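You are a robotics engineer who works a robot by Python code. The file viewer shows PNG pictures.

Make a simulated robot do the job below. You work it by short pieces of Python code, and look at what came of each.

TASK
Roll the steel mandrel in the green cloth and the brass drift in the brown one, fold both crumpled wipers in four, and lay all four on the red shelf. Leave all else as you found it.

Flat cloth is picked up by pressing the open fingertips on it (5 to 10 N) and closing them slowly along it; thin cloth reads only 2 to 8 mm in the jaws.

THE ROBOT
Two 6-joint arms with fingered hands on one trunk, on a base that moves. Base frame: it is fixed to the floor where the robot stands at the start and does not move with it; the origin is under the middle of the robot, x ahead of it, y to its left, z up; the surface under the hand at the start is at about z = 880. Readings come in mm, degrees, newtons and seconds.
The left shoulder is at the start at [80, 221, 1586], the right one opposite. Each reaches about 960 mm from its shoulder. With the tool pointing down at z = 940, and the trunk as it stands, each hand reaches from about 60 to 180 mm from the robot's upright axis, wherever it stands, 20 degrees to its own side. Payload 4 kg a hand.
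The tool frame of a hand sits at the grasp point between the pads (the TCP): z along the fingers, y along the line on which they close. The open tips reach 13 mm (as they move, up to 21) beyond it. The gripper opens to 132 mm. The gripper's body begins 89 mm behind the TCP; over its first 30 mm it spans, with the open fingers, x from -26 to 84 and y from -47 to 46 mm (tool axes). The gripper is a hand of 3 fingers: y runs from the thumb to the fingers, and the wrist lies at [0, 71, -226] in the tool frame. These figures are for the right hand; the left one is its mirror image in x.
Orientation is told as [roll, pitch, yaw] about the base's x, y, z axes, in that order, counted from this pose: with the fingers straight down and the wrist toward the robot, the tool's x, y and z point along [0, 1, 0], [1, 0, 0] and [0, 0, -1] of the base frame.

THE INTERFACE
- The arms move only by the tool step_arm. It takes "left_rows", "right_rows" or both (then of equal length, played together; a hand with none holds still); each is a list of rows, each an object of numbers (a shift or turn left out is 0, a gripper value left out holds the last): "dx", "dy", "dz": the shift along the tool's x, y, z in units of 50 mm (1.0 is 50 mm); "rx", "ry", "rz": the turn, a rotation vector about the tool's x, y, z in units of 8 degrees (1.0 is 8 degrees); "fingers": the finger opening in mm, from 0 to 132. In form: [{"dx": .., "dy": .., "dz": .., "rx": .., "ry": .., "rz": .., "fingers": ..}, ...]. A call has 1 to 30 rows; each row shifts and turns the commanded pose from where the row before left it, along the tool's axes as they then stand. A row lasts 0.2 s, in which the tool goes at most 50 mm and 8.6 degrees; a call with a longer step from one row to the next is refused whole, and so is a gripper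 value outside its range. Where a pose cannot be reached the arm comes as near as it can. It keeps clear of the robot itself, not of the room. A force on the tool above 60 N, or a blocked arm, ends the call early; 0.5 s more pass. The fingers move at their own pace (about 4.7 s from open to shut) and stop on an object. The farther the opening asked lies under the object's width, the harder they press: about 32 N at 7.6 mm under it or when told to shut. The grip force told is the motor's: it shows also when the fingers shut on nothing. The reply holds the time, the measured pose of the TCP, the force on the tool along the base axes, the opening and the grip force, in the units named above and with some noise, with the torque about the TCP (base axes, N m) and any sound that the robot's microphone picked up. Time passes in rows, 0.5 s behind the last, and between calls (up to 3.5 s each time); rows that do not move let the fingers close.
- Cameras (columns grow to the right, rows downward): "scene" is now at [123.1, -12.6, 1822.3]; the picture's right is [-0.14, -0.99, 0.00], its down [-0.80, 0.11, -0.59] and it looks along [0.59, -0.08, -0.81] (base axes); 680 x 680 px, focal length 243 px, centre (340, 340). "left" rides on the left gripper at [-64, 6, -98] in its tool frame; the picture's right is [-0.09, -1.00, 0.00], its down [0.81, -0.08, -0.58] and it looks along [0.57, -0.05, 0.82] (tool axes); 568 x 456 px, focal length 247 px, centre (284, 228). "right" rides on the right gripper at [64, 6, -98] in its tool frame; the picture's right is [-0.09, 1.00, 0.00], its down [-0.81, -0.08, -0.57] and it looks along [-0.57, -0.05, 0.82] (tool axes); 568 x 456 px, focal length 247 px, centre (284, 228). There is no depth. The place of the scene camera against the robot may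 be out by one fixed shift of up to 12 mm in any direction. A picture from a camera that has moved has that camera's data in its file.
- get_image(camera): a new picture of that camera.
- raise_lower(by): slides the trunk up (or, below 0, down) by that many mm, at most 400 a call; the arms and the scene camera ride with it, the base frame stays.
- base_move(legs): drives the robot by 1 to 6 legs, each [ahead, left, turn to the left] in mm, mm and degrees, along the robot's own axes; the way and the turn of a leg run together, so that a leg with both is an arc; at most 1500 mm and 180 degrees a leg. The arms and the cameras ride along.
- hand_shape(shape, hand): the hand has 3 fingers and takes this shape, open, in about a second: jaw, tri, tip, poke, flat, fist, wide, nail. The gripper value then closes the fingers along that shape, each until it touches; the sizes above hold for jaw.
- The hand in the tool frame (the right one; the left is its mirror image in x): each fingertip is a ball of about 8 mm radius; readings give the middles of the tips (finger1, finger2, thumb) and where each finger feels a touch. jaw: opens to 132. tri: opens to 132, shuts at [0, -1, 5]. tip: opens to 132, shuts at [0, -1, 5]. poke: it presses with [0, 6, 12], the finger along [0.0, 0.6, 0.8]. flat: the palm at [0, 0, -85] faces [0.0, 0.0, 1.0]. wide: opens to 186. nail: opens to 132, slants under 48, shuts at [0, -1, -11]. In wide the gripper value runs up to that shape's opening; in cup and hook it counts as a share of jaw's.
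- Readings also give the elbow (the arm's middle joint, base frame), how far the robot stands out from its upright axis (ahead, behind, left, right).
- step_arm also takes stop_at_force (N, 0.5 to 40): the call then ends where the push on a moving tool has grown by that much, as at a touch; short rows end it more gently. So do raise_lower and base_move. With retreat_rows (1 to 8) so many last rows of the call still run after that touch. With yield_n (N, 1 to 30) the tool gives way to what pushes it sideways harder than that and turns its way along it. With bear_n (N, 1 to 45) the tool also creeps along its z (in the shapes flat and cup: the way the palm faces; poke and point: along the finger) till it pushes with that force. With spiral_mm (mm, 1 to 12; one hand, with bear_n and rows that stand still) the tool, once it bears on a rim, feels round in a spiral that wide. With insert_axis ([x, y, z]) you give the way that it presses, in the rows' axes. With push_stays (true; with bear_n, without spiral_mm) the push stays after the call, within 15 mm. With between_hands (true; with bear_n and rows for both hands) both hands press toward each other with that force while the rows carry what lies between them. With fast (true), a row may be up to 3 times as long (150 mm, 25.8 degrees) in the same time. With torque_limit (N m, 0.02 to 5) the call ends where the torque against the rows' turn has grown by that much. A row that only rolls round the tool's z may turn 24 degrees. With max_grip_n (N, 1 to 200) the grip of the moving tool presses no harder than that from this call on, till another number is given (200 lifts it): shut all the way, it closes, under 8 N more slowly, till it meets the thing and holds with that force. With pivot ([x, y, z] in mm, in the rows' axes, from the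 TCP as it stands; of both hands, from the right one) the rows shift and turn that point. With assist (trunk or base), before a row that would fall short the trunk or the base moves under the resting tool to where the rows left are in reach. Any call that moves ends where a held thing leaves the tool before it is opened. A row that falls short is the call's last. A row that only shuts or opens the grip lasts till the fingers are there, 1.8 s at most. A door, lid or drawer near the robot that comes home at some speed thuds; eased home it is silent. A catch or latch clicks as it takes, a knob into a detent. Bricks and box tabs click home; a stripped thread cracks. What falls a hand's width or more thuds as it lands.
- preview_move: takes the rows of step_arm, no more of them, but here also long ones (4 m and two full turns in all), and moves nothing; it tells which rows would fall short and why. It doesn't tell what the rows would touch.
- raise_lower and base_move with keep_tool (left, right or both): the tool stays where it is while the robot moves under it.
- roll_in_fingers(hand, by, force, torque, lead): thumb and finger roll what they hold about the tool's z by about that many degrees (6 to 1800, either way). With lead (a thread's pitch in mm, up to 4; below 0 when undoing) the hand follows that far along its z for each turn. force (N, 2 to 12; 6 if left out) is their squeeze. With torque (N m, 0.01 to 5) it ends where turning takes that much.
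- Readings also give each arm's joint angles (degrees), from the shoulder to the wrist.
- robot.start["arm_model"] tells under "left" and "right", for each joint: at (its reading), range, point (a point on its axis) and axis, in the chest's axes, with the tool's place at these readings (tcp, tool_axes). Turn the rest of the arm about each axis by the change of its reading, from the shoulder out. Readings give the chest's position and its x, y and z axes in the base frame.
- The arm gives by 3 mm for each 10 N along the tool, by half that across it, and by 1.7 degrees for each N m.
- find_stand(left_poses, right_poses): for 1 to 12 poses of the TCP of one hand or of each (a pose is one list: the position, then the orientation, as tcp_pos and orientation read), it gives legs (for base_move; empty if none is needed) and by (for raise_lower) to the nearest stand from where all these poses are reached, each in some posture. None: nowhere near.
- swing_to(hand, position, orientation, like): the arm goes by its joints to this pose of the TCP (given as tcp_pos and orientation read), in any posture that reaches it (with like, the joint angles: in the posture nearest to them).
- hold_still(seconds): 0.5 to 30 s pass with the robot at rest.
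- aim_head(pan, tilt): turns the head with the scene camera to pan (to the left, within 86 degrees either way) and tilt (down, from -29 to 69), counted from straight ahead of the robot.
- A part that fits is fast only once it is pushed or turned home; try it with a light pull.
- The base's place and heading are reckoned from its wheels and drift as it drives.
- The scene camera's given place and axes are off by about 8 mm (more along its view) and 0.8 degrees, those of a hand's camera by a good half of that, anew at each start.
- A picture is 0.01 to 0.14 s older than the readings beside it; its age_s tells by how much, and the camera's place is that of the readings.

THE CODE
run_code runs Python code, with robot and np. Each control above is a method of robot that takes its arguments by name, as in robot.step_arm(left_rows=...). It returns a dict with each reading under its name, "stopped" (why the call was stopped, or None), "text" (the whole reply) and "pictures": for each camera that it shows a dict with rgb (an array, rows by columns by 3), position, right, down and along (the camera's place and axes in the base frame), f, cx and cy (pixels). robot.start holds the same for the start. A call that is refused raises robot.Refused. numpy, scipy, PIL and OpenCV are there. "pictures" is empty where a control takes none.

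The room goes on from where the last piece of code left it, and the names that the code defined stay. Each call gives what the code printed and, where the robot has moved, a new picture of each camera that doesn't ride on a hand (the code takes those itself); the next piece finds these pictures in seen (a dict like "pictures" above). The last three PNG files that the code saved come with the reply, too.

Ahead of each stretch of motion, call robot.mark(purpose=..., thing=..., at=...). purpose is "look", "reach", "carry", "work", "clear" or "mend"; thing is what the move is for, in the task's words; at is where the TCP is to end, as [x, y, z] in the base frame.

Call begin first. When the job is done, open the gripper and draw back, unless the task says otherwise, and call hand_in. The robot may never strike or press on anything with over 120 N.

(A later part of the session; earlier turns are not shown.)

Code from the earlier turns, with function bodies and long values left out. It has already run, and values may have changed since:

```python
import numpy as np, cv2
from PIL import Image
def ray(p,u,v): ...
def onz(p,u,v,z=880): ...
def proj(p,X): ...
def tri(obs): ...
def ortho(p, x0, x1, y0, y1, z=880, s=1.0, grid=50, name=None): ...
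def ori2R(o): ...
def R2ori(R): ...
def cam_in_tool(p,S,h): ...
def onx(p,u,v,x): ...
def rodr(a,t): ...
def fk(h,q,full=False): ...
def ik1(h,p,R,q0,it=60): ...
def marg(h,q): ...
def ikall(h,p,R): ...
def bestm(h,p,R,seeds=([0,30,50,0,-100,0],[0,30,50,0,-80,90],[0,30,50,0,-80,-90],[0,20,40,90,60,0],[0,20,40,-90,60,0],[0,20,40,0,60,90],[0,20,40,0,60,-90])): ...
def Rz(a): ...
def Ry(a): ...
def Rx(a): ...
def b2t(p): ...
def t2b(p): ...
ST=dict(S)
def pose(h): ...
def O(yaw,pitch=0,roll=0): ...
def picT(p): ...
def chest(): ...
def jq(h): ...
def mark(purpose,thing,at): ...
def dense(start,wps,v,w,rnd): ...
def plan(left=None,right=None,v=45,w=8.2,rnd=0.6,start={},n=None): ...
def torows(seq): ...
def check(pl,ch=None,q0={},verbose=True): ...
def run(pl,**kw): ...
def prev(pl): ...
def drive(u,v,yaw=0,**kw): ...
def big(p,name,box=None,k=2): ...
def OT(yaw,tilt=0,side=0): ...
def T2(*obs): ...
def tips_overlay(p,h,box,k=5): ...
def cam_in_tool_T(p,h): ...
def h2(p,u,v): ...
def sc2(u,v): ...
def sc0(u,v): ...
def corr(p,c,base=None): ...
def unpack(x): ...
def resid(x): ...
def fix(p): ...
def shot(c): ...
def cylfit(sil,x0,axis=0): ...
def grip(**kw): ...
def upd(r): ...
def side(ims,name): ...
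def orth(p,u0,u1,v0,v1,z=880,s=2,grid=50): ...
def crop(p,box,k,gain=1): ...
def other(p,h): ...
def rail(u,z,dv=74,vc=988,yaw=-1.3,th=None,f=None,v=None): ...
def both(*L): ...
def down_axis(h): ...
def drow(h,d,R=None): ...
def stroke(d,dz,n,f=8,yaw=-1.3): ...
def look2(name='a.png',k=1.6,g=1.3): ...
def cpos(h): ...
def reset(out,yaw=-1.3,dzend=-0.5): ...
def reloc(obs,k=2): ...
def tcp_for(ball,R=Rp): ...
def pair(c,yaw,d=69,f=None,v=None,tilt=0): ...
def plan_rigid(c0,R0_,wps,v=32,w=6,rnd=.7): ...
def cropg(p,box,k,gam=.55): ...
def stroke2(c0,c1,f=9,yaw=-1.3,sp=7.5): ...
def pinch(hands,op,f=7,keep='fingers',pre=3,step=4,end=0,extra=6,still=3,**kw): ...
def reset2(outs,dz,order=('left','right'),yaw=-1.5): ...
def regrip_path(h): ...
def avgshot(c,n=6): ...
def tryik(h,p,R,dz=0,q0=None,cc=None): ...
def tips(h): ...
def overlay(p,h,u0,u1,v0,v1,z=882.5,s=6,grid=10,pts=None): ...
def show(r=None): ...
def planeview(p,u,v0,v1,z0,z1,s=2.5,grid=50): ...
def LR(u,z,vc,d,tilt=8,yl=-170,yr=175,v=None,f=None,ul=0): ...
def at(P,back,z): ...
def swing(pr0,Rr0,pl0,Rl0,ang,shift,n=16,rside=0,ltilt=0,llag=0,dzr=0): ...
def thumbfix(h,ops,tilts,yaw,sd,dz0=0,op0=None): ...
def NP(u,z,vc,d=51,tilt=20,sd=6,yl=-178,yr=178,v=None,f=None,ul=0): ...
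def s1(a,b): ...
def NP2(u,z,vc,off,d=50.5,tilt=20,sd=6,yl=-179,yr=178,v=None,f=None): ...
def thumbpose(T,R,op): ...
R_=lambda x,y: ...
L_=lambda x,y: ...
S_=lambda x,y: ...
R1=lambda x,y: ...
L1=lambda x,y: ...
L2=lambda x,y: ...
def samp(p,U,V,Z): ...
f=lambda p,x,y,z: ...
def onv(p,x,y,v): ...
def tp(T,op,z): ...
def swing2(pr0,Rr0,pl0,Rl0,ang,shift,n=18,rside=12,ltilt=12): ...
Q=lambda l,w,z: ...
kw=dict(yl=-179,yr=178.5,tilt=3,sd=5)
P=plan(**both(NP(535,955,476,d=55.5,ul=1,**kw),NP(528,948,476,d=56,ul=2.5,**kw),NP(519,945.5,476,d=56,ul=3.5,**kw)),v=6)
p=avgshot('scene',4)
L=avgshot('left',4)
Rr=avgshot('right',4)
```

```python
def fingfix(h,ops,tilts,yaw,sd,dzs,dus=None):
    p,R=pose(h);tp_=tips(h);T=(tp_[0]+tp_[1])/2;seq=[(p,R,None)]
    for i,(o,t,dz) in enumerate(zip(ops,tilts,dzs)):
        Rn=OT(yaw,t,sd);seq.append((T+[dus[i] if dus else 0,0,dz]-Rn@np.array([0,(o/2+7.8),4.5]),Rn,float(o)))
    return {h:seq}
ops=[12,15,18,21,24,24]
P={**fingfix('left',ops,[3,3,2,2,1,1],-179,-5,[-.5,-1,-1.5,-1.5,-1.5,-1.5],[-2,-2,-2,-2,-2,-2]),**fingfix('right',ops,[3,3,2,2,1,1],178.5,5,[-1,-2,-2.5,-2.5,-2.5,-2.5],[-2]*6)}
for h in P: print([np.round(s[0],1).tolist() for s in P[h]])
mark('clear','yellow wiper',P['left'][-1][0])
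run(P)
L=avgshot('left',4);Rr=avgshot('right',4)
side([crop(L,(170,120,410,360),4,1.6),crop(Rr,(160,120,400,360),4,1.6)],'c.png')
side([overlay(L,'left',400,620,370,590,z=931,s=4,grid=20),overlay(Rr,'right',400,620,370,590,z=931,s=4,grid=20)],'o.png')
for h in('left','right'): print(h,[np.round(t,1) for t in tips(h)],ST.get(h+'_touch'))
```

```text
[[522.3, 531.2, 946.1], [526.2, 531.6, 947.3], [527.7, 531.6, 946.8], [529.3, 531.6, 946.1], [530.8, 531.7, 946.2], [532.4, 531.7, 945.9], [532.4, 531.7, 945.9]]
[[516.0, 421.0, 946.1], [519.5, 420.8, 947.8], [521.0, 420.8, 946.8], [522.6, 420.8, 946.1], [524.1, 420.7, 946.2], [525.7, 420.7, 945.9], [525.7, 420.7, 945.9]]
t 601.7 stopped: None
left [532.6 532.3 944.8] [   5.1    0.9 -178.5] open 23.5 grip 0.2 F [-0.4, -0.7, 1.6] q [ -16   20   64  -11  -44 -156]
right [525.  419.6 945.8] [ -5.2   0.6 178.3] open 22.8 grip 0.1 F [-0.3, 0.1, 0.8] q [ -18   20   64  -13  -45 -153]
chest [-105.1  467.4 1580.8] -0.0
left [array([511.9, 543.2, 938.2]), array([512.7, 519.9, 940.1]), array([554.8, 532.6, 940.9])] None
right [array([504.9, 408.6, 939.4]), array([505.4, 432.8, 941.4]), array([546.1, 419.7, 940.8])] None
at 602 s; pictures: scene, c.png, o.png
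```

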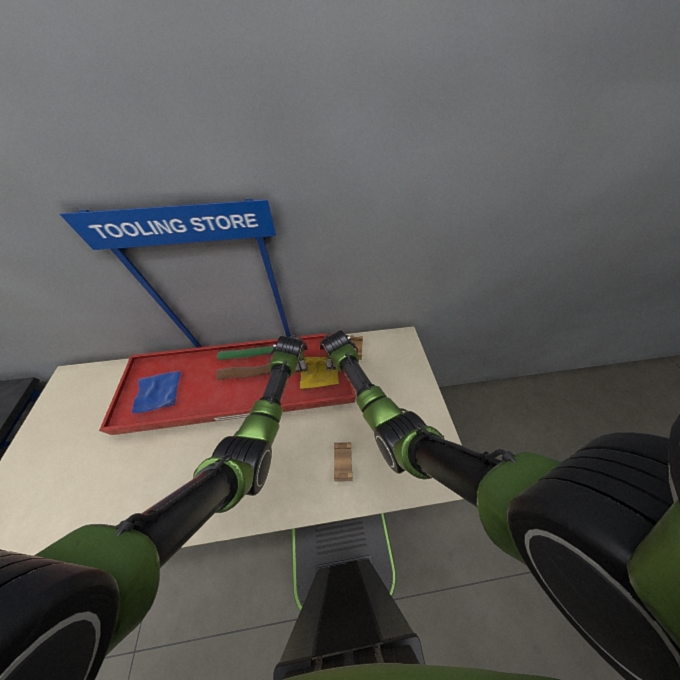

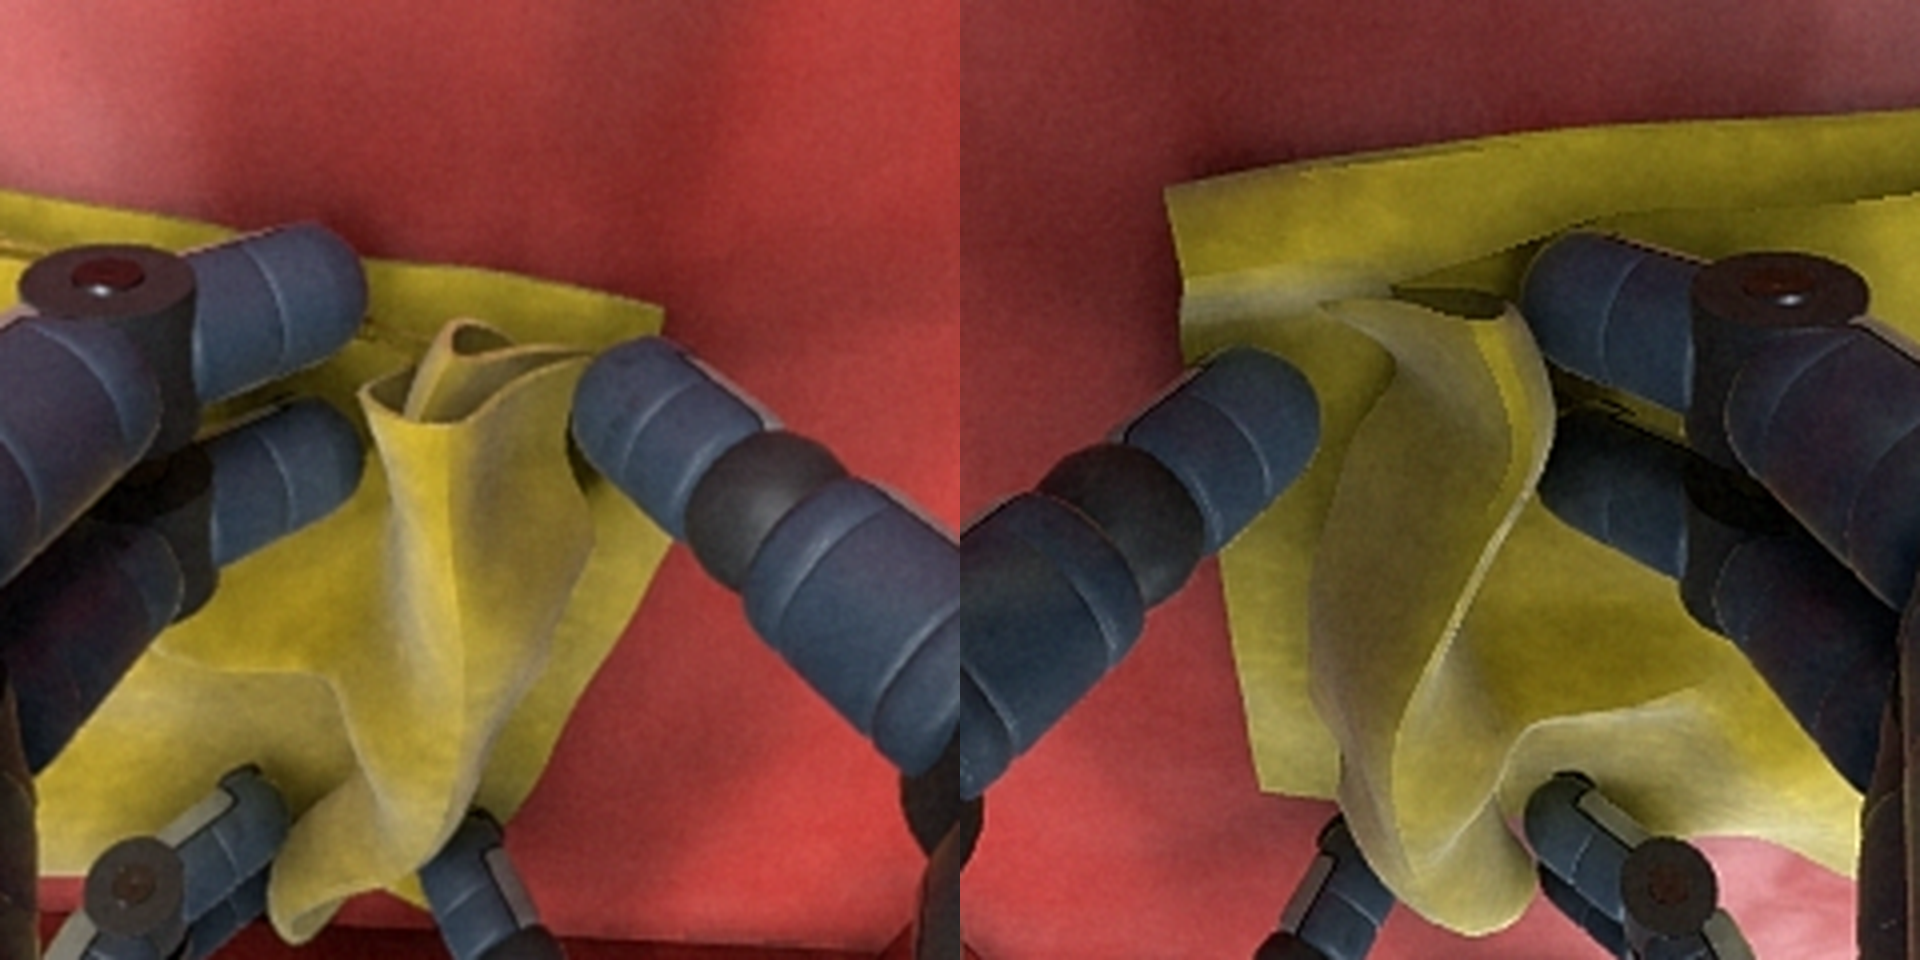

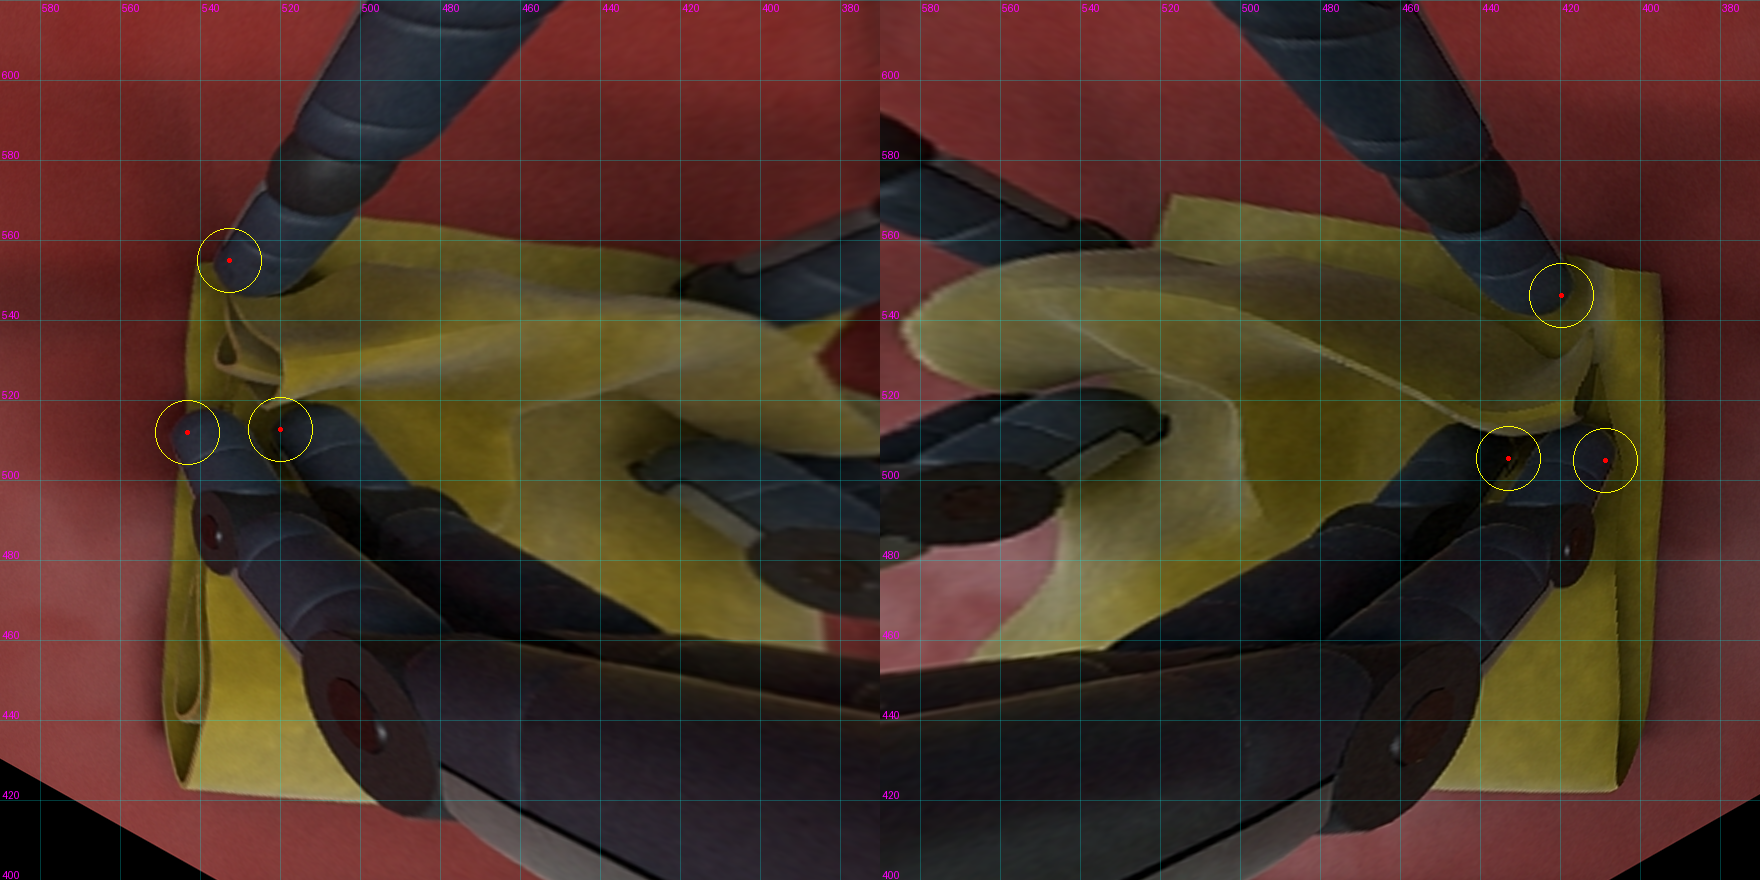

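```python
Rl=OT(-179,4,-10);Rt=OT(178.5,-14,10)
p0,_=pose('left')
PL=[(p0+[-3,0,28],OT(-179,2,-6),20,14),([490,505,978],Rl,8,20),([468,492,962],Rl,0,16),([467,491,945],Rl,0,8)]
PR=[(thumbpose([545,422,958],OT(178.5,-4,6),26),OT(178.5,-4,6),26,10),(thumbpose([541,431,958],Rt,32),Rt,32,8),(thumbpose([535,433,950],Rt,32),Rt,32,5),(thumbpose([529,433,943],Rt,32),Rt,32,4),(thumbpose([528,433,940],Rt,32),Rt,32,3)]
P=plan(left=PL,right=PR,v=12,w=5)
print(len(P['left']));prev(P)
for a,b in zip(P['left'],P['right']): print(np.round(a[0]),a[2] and round(a[2]),np.round(b[0]),b[2] and round(b[2]))
```

```text
14
every row is in reach
left fingertips at the last pose, as now bent (base frame): [[981.0, 37.0, 937.0], [979.0, 13.0, 941.0], [1022.0, 22.0, 943.0]]
right fingertips at the last pose, as now bent (base frame): [[1011.0, -48.0, 948.0], [1014.0, -24.0, 952.0], [1052.0, -39.0, 940.0]]
[533. 532. 945.] None [525. 420. 946.] None
[533. 532. 945.] 24 [525. 420. 946.] 23
[532. 532. 950.] 23 [525. 420. 951.] 24
[531. 532. 961.] 21 [524. 422. 959.] 25
[526. 530. 970.] 20 [523. 424. 964.] 27
[515. 522. 975.] 16 [520. 427. 966.] 30
[500. 512. 976.] 11 [518. 430. 966.] 32
[488. 504. 975.] 7 [515. 431. 963.] 32
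[477. 497. 968.] 3 [512. 432. 960.] 32
[470. 493. 961.] 0.0 [510. 432. 956.] 32
[468. 492. 954.] 0.0 [507. 432. 954.] 32
[467. 491. 948.] 0.0 [506. 432. 951.] 32
[467. 491. 945.] 0.0 [505. 432. 950.] 32
[467. 491. 945.] 0.0 [505. 432. 950.] 32
at 602 s; pictures: scene
```

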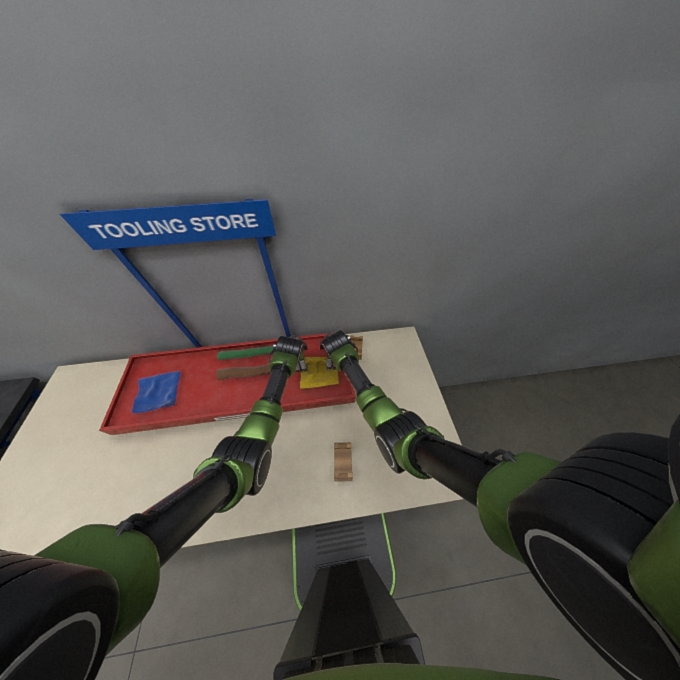

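```python
PL[-1]=([467,491,943.5],Rl,0,8)
P=plan(left=PL,right=PR,v=12,w=5)
mark('work','yellow wiper',P['right'][-1][0])
run(P)
def look(z=931):
    global L,Rr
    L=avgshot('left',4);Rr=avgshot('right',4)
    side([crop(L,(150,100,450,380),3.2,1.6),crop(Rr,(120,100,420,380),3.2,1.6)],'c.png')
    side([overlay(L,'left',400,620,370,590,z=z,s=4,grid=20),overlay(Rr,'right',400,620,370,590,z=z,s=4,grid=20)],'o.png')
    for h in('left','right'): print(h,[np.round(t,1).tolist() for t in tips(h)],ST.get(h+'_touch'))
look()
```

```text
t 604.9 stopped: None
left [466.5 491.2 944.2] [   9.7    3.9 -178.8] open 0.0 grip 32.1 F [0.1, -0.9, 2.0] q [ -22    9   78  -12  -44 -148]
right [506.1 432.5 950.5] [  -9.6  -13.8 -179. ] open 31.2 grip 0.1 F [-0.2, 0.7, 2.6] q [ -16   27   56    0  -55 -161]
chest [-106.   467.3 1580.9] -0.0
left [[465.9, 503.0, 940.3], [467.5, 479.1, 944.2], [464.7, 491.2, 944.2]] None
right [[481.5, 421.9, 949.0], [481.7, 445.4, 954.0], [530.7, 433.4, 939.9]] None
at 605 s; pictures: scene, c.png, o.png
```

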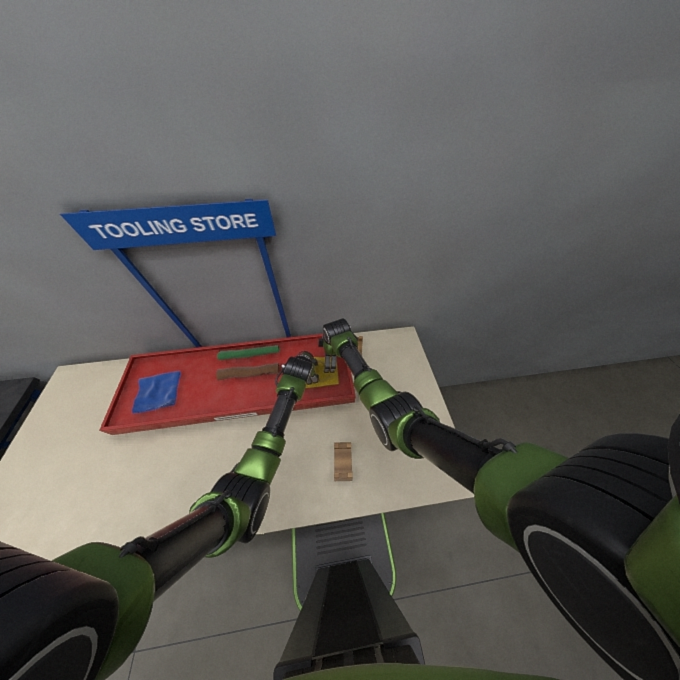

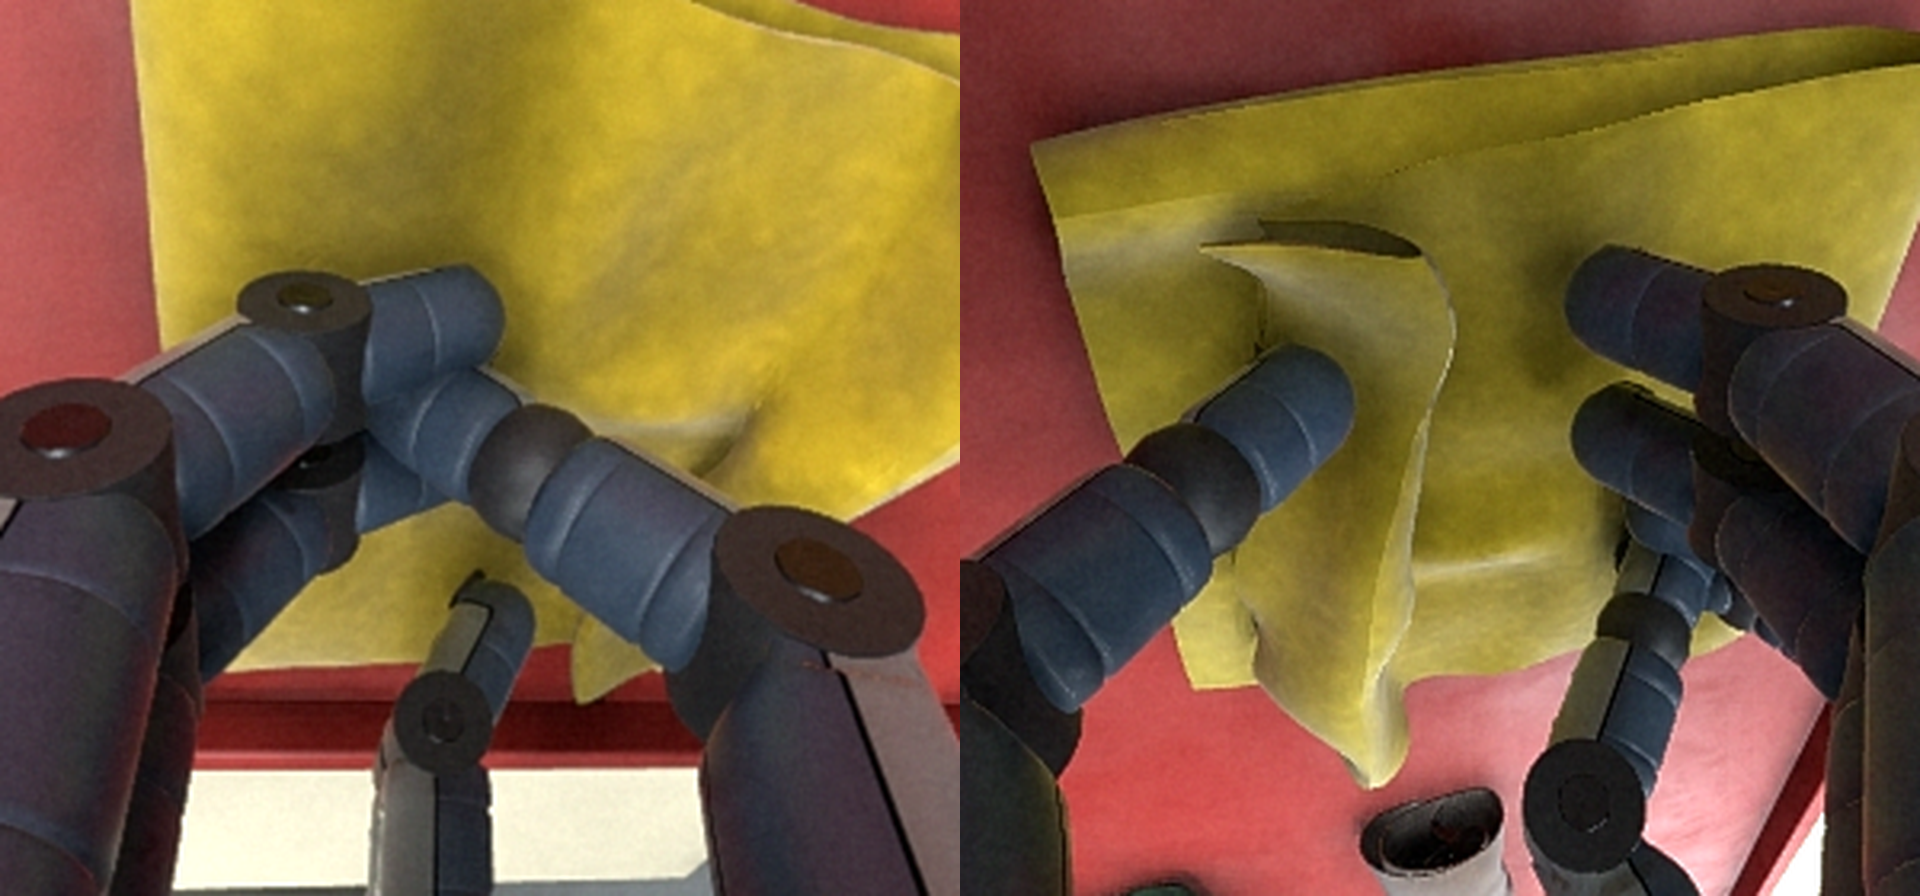

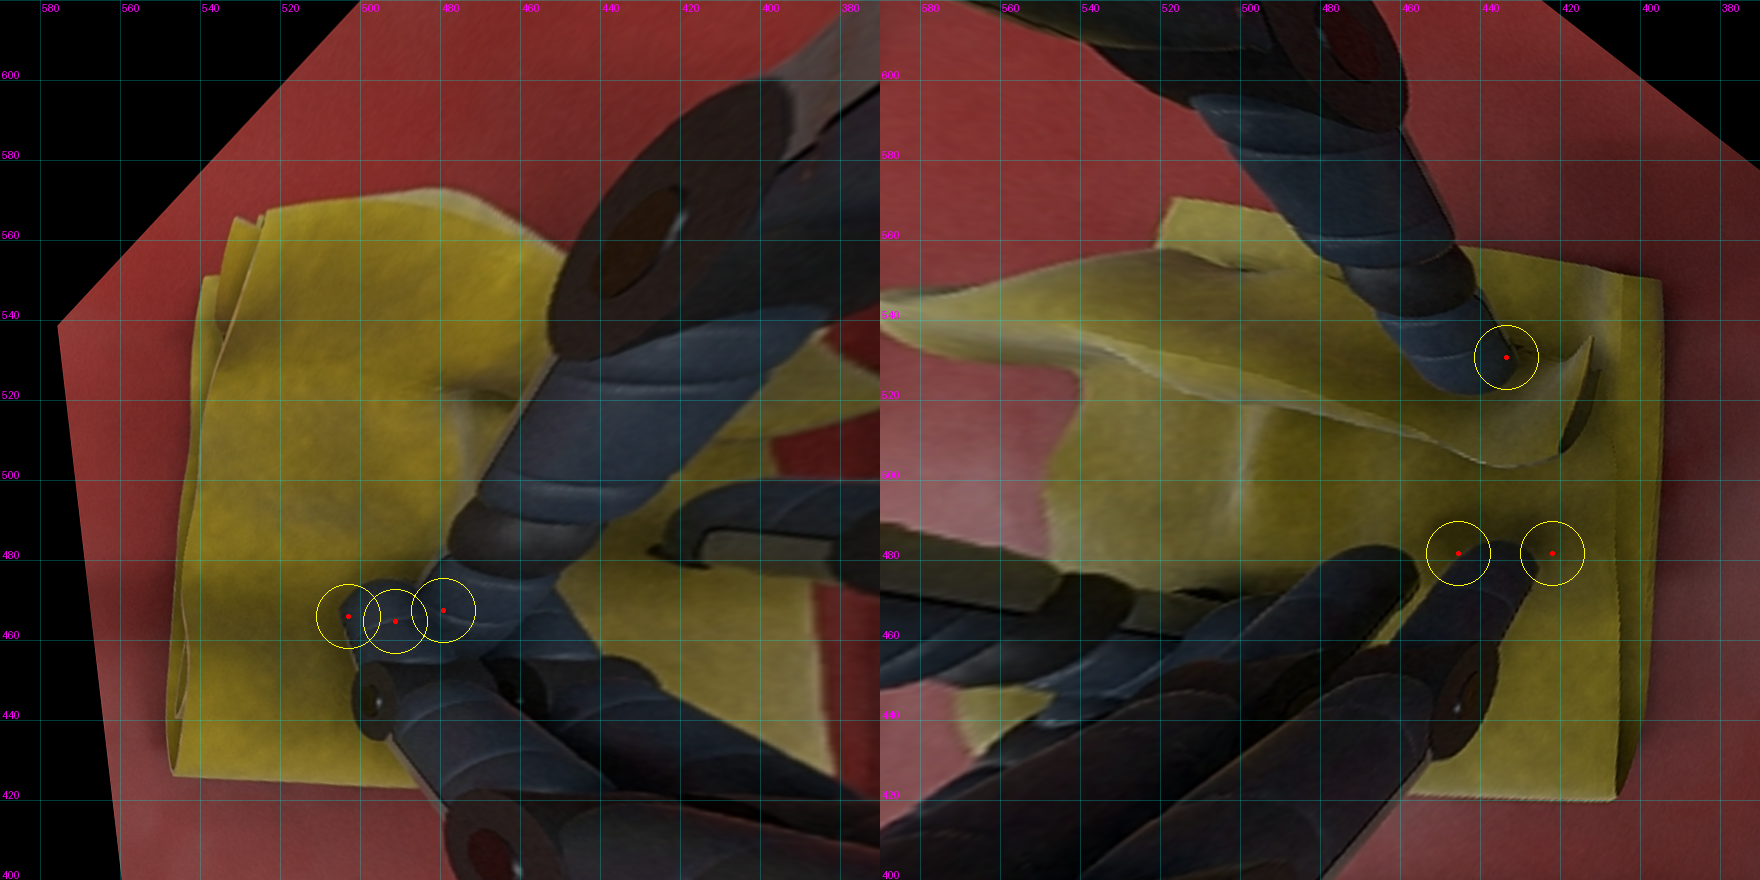

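```python
mark('work','yellow wiper',pose('left')[0]+[0,0,-3])
r=robot.step_arm(left_rows=[{'dz':0.02},{'dz':0.02},{},{},{}],bear_n=4.5,push_stays=True);show(r)
def tpath(h,pts,R,op,v=4):
    off=tips(h)[2]-pose(h)[0]
    return plan(**{h:[(np.array(q,float)-off,None,None,v) for q in pts]},v=v,rnd=0.4)
P=tpath('right',[[527.5,434,939.8],[527,434,938.6],[541,428,938.6]],Rt,32,v=3.5)
mark('work','yellow wiper',P['right'][-1][0])
run(P);look()
```

```text
t 606.2 stopped: None
left [467.1 490.8 940.8] [   9.7    3.9 -178.8] open 0.0 grip 31.6 F [-0.3, -0.3, 2.8] q [ -22   10   77  -13  -43 -148]
right [505.9 432.5 950.6] [  -9.6  -13.8 -179. ] open 30.9 grip 0.0 F [-0.1, 0.5, 3.2] q [ -16   27   56    0  -55 -161]
chest [-106.2  467.3 1580.9] -0.0
t 608.2 stopped: None
left [466.9 490.4 939.9] [   9.7    3.9 -178.8] open 0.0 grip 32.2 F [0.0, -0.8, 3.8] q [ -22   10   77  -13  -43 -148]
right [515.3 426.9 948.3] [  -9.6  -13.9 -179. ] open 32.2 grip 0.0 F [-0.9, 1.5, 1.6] q [ -15   29   53    1  -54 -162]
chest [-106.2  467.4 1580.8] -0.0
left [[468.1, 502.0, 936.0], [467.9, 478.3, 939.9], [465.1, 490.5, 939.9]] None
right [[490.7, 416.3, 946.8], [490.9, 439.8, 951.9], [540.1, 427.7, 938.1]] None
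at 608 s; pictures: scene, c.png, o.png
```

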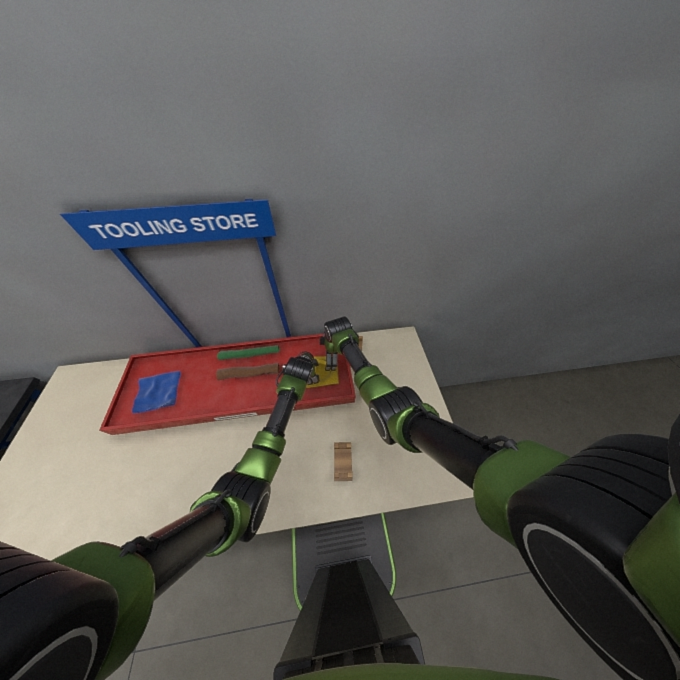

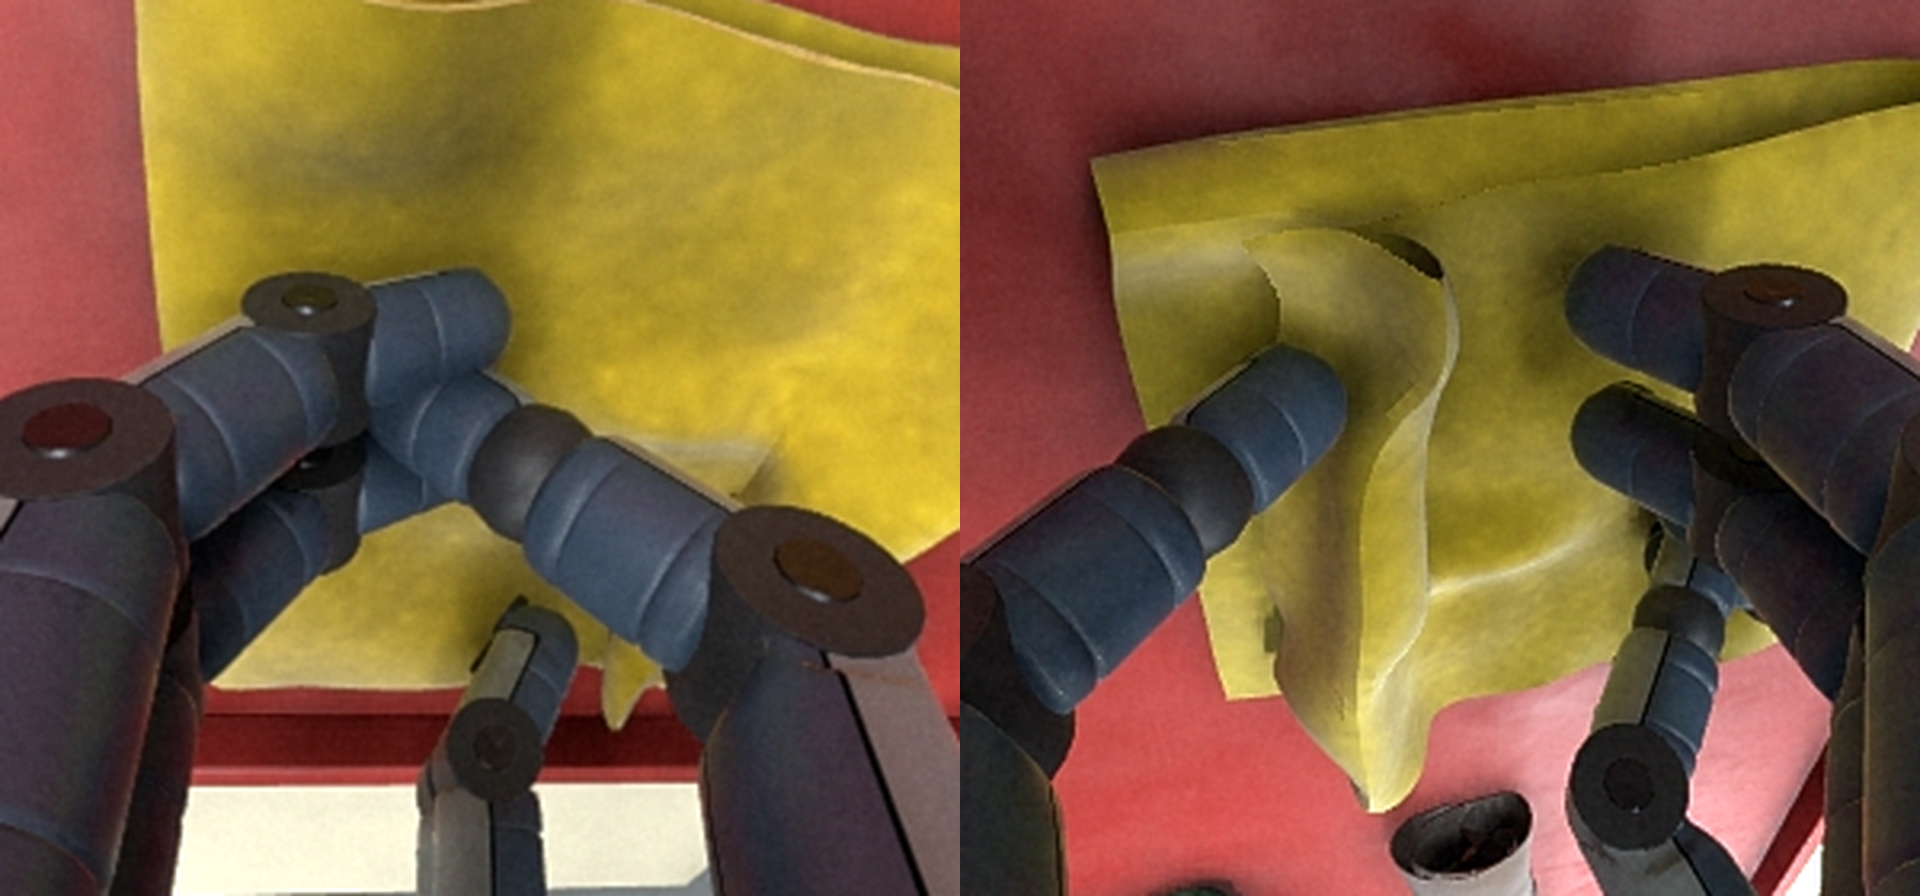

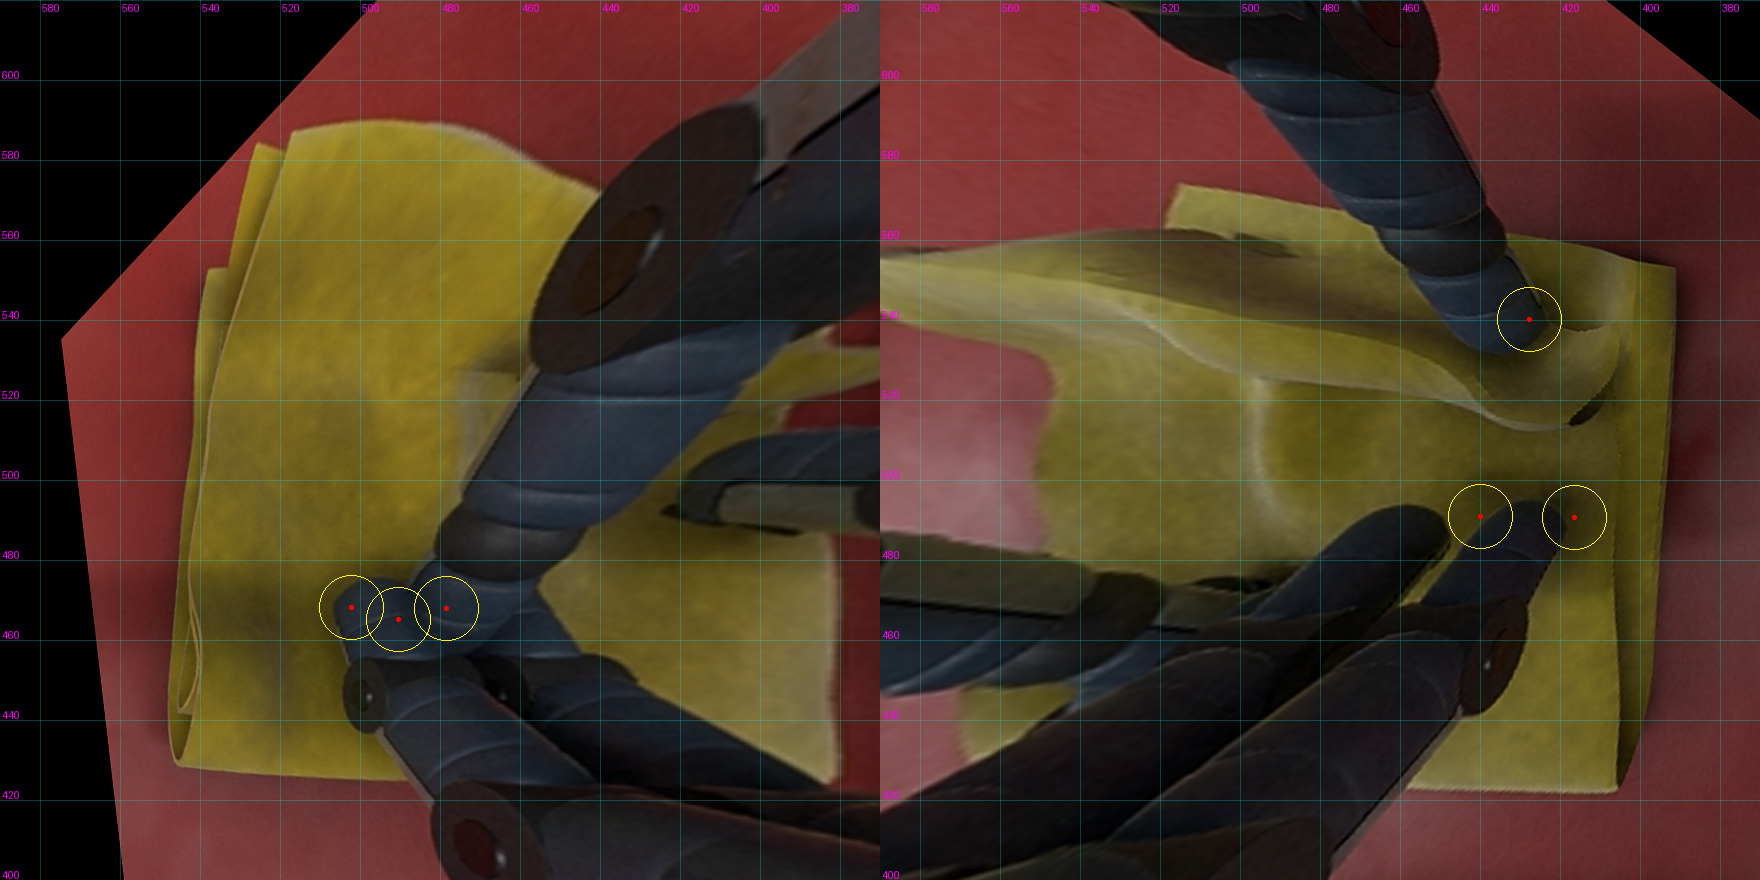

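```python
p=avgshot('scene',6)
side([Image.fromarray(L['rgb']).resize((965,775)),Image.fromarray(Rr['rgb']).resize((965,775))],'h.png')
orth(p,380,640,360,600,z=931,s=4,grid=20).save('o2.png')
a=proj(L,np.array([586,517,931.]));print(a)
print(tri([(L,*a[:2]),(Rr,249.7,353)]) if True else 0)
```

```text
[547.7 182.8]
(array([547.8, 531.5, 956.7]), [array([0.6, 0.1]), array([ 0.1, -0.2])])
at 608 s; pictures: h.png, o2.png
```

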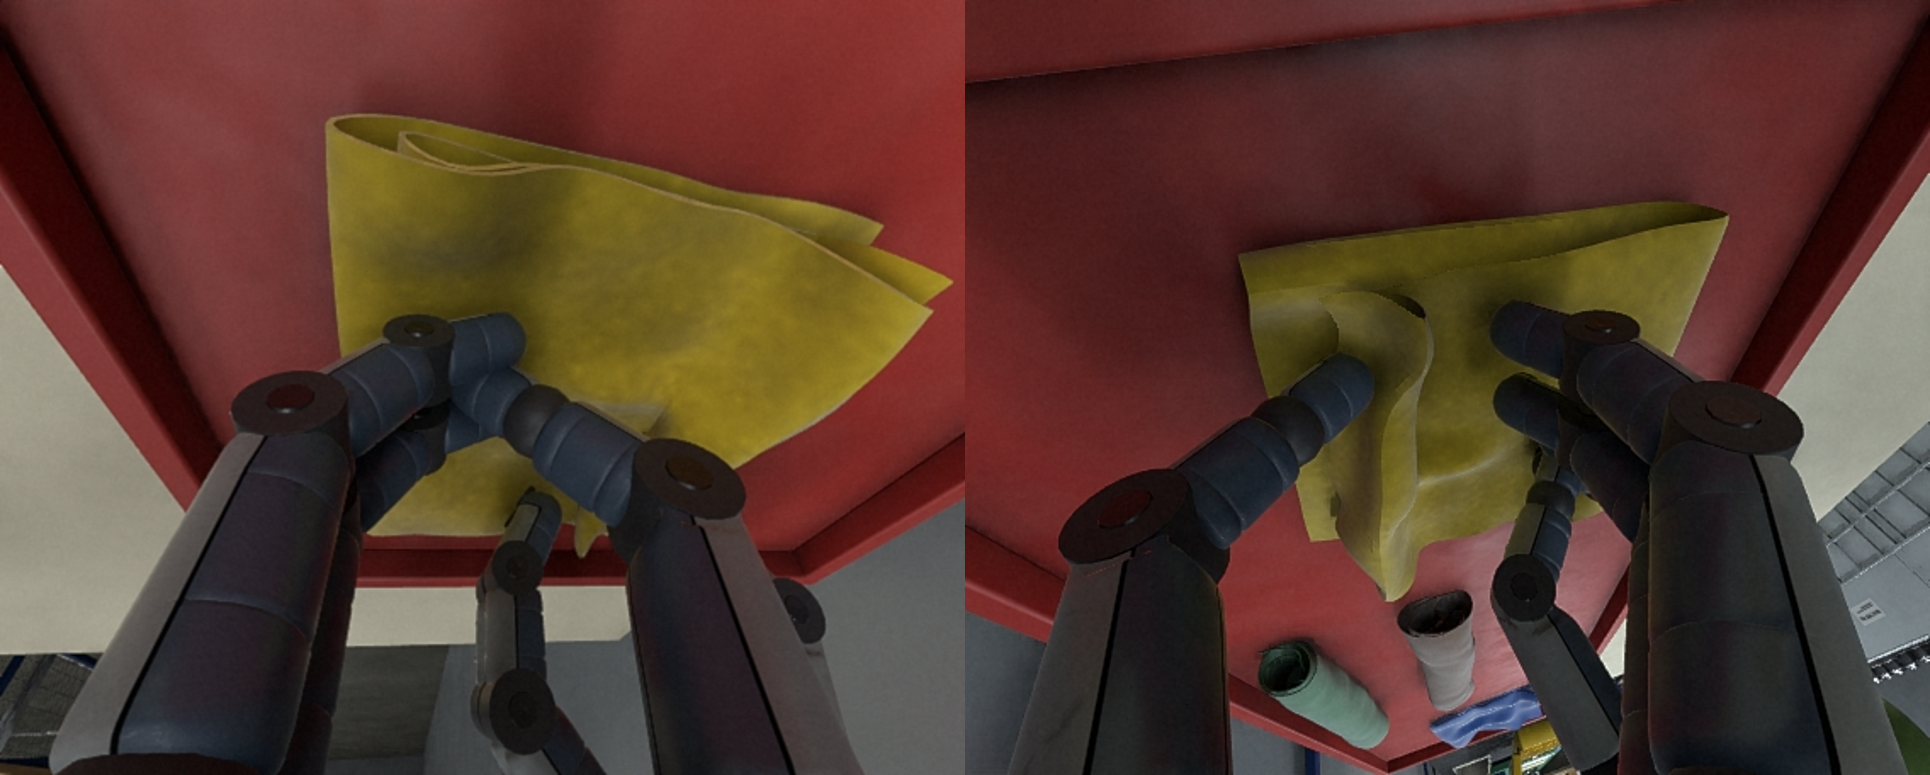

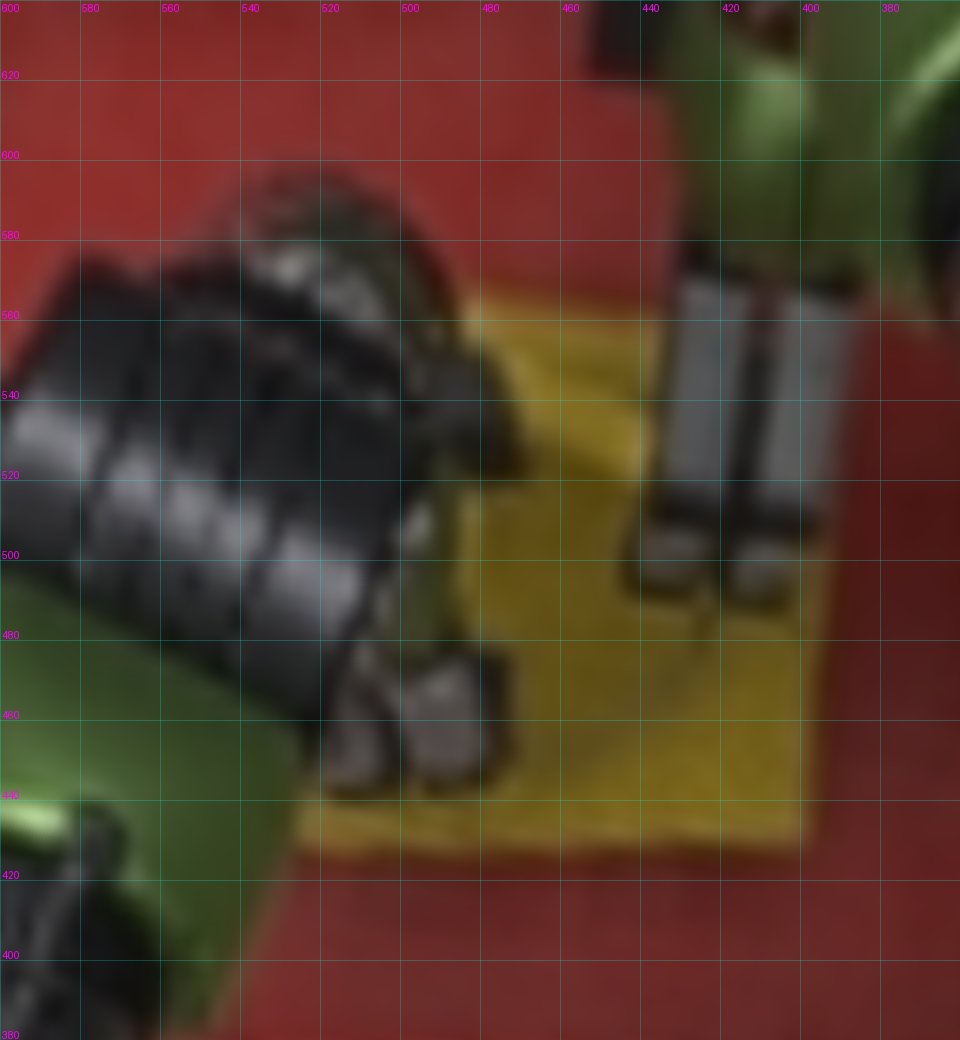

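```python
P=tpath('right',[[539,429,941],[534,431,940],[533,431,936.2],[534,431,936.2],[552,423,936.2]],Rt,32,v=4)
mark('work','yellow wiper',P['right'][-1][0])
run(P);look(929)
```

```text
t 610.9 stopped: None
left [466.7 490.5 939.4] [   9.7    4.  -178.8] open 0.0 grip 31.7 F [0.8, -1.3, 4.6] q [ -22   10   77  -13  -43 -148]
right [527.1 422.5 947.4] [  -9.6  -13.9 -179. ] open 31.6 grip 0.1 F [-2.2, 1.8, 3.7] q [ -14   32   48    2  -52 -163]
chest [-106.8  467.4 1580.9] -0.0
left [[468.9, 502.2, 936.1], [467.7, 478.4, 939.4], [464.8, 490.6, 941.7]] None
right [[502.5, 411.8, 945.9], [502.7, 435.3, 951.0], [550.5, 423.6, 936.8]] None
at 611 s; pictures: scene, c.png, o.png
```

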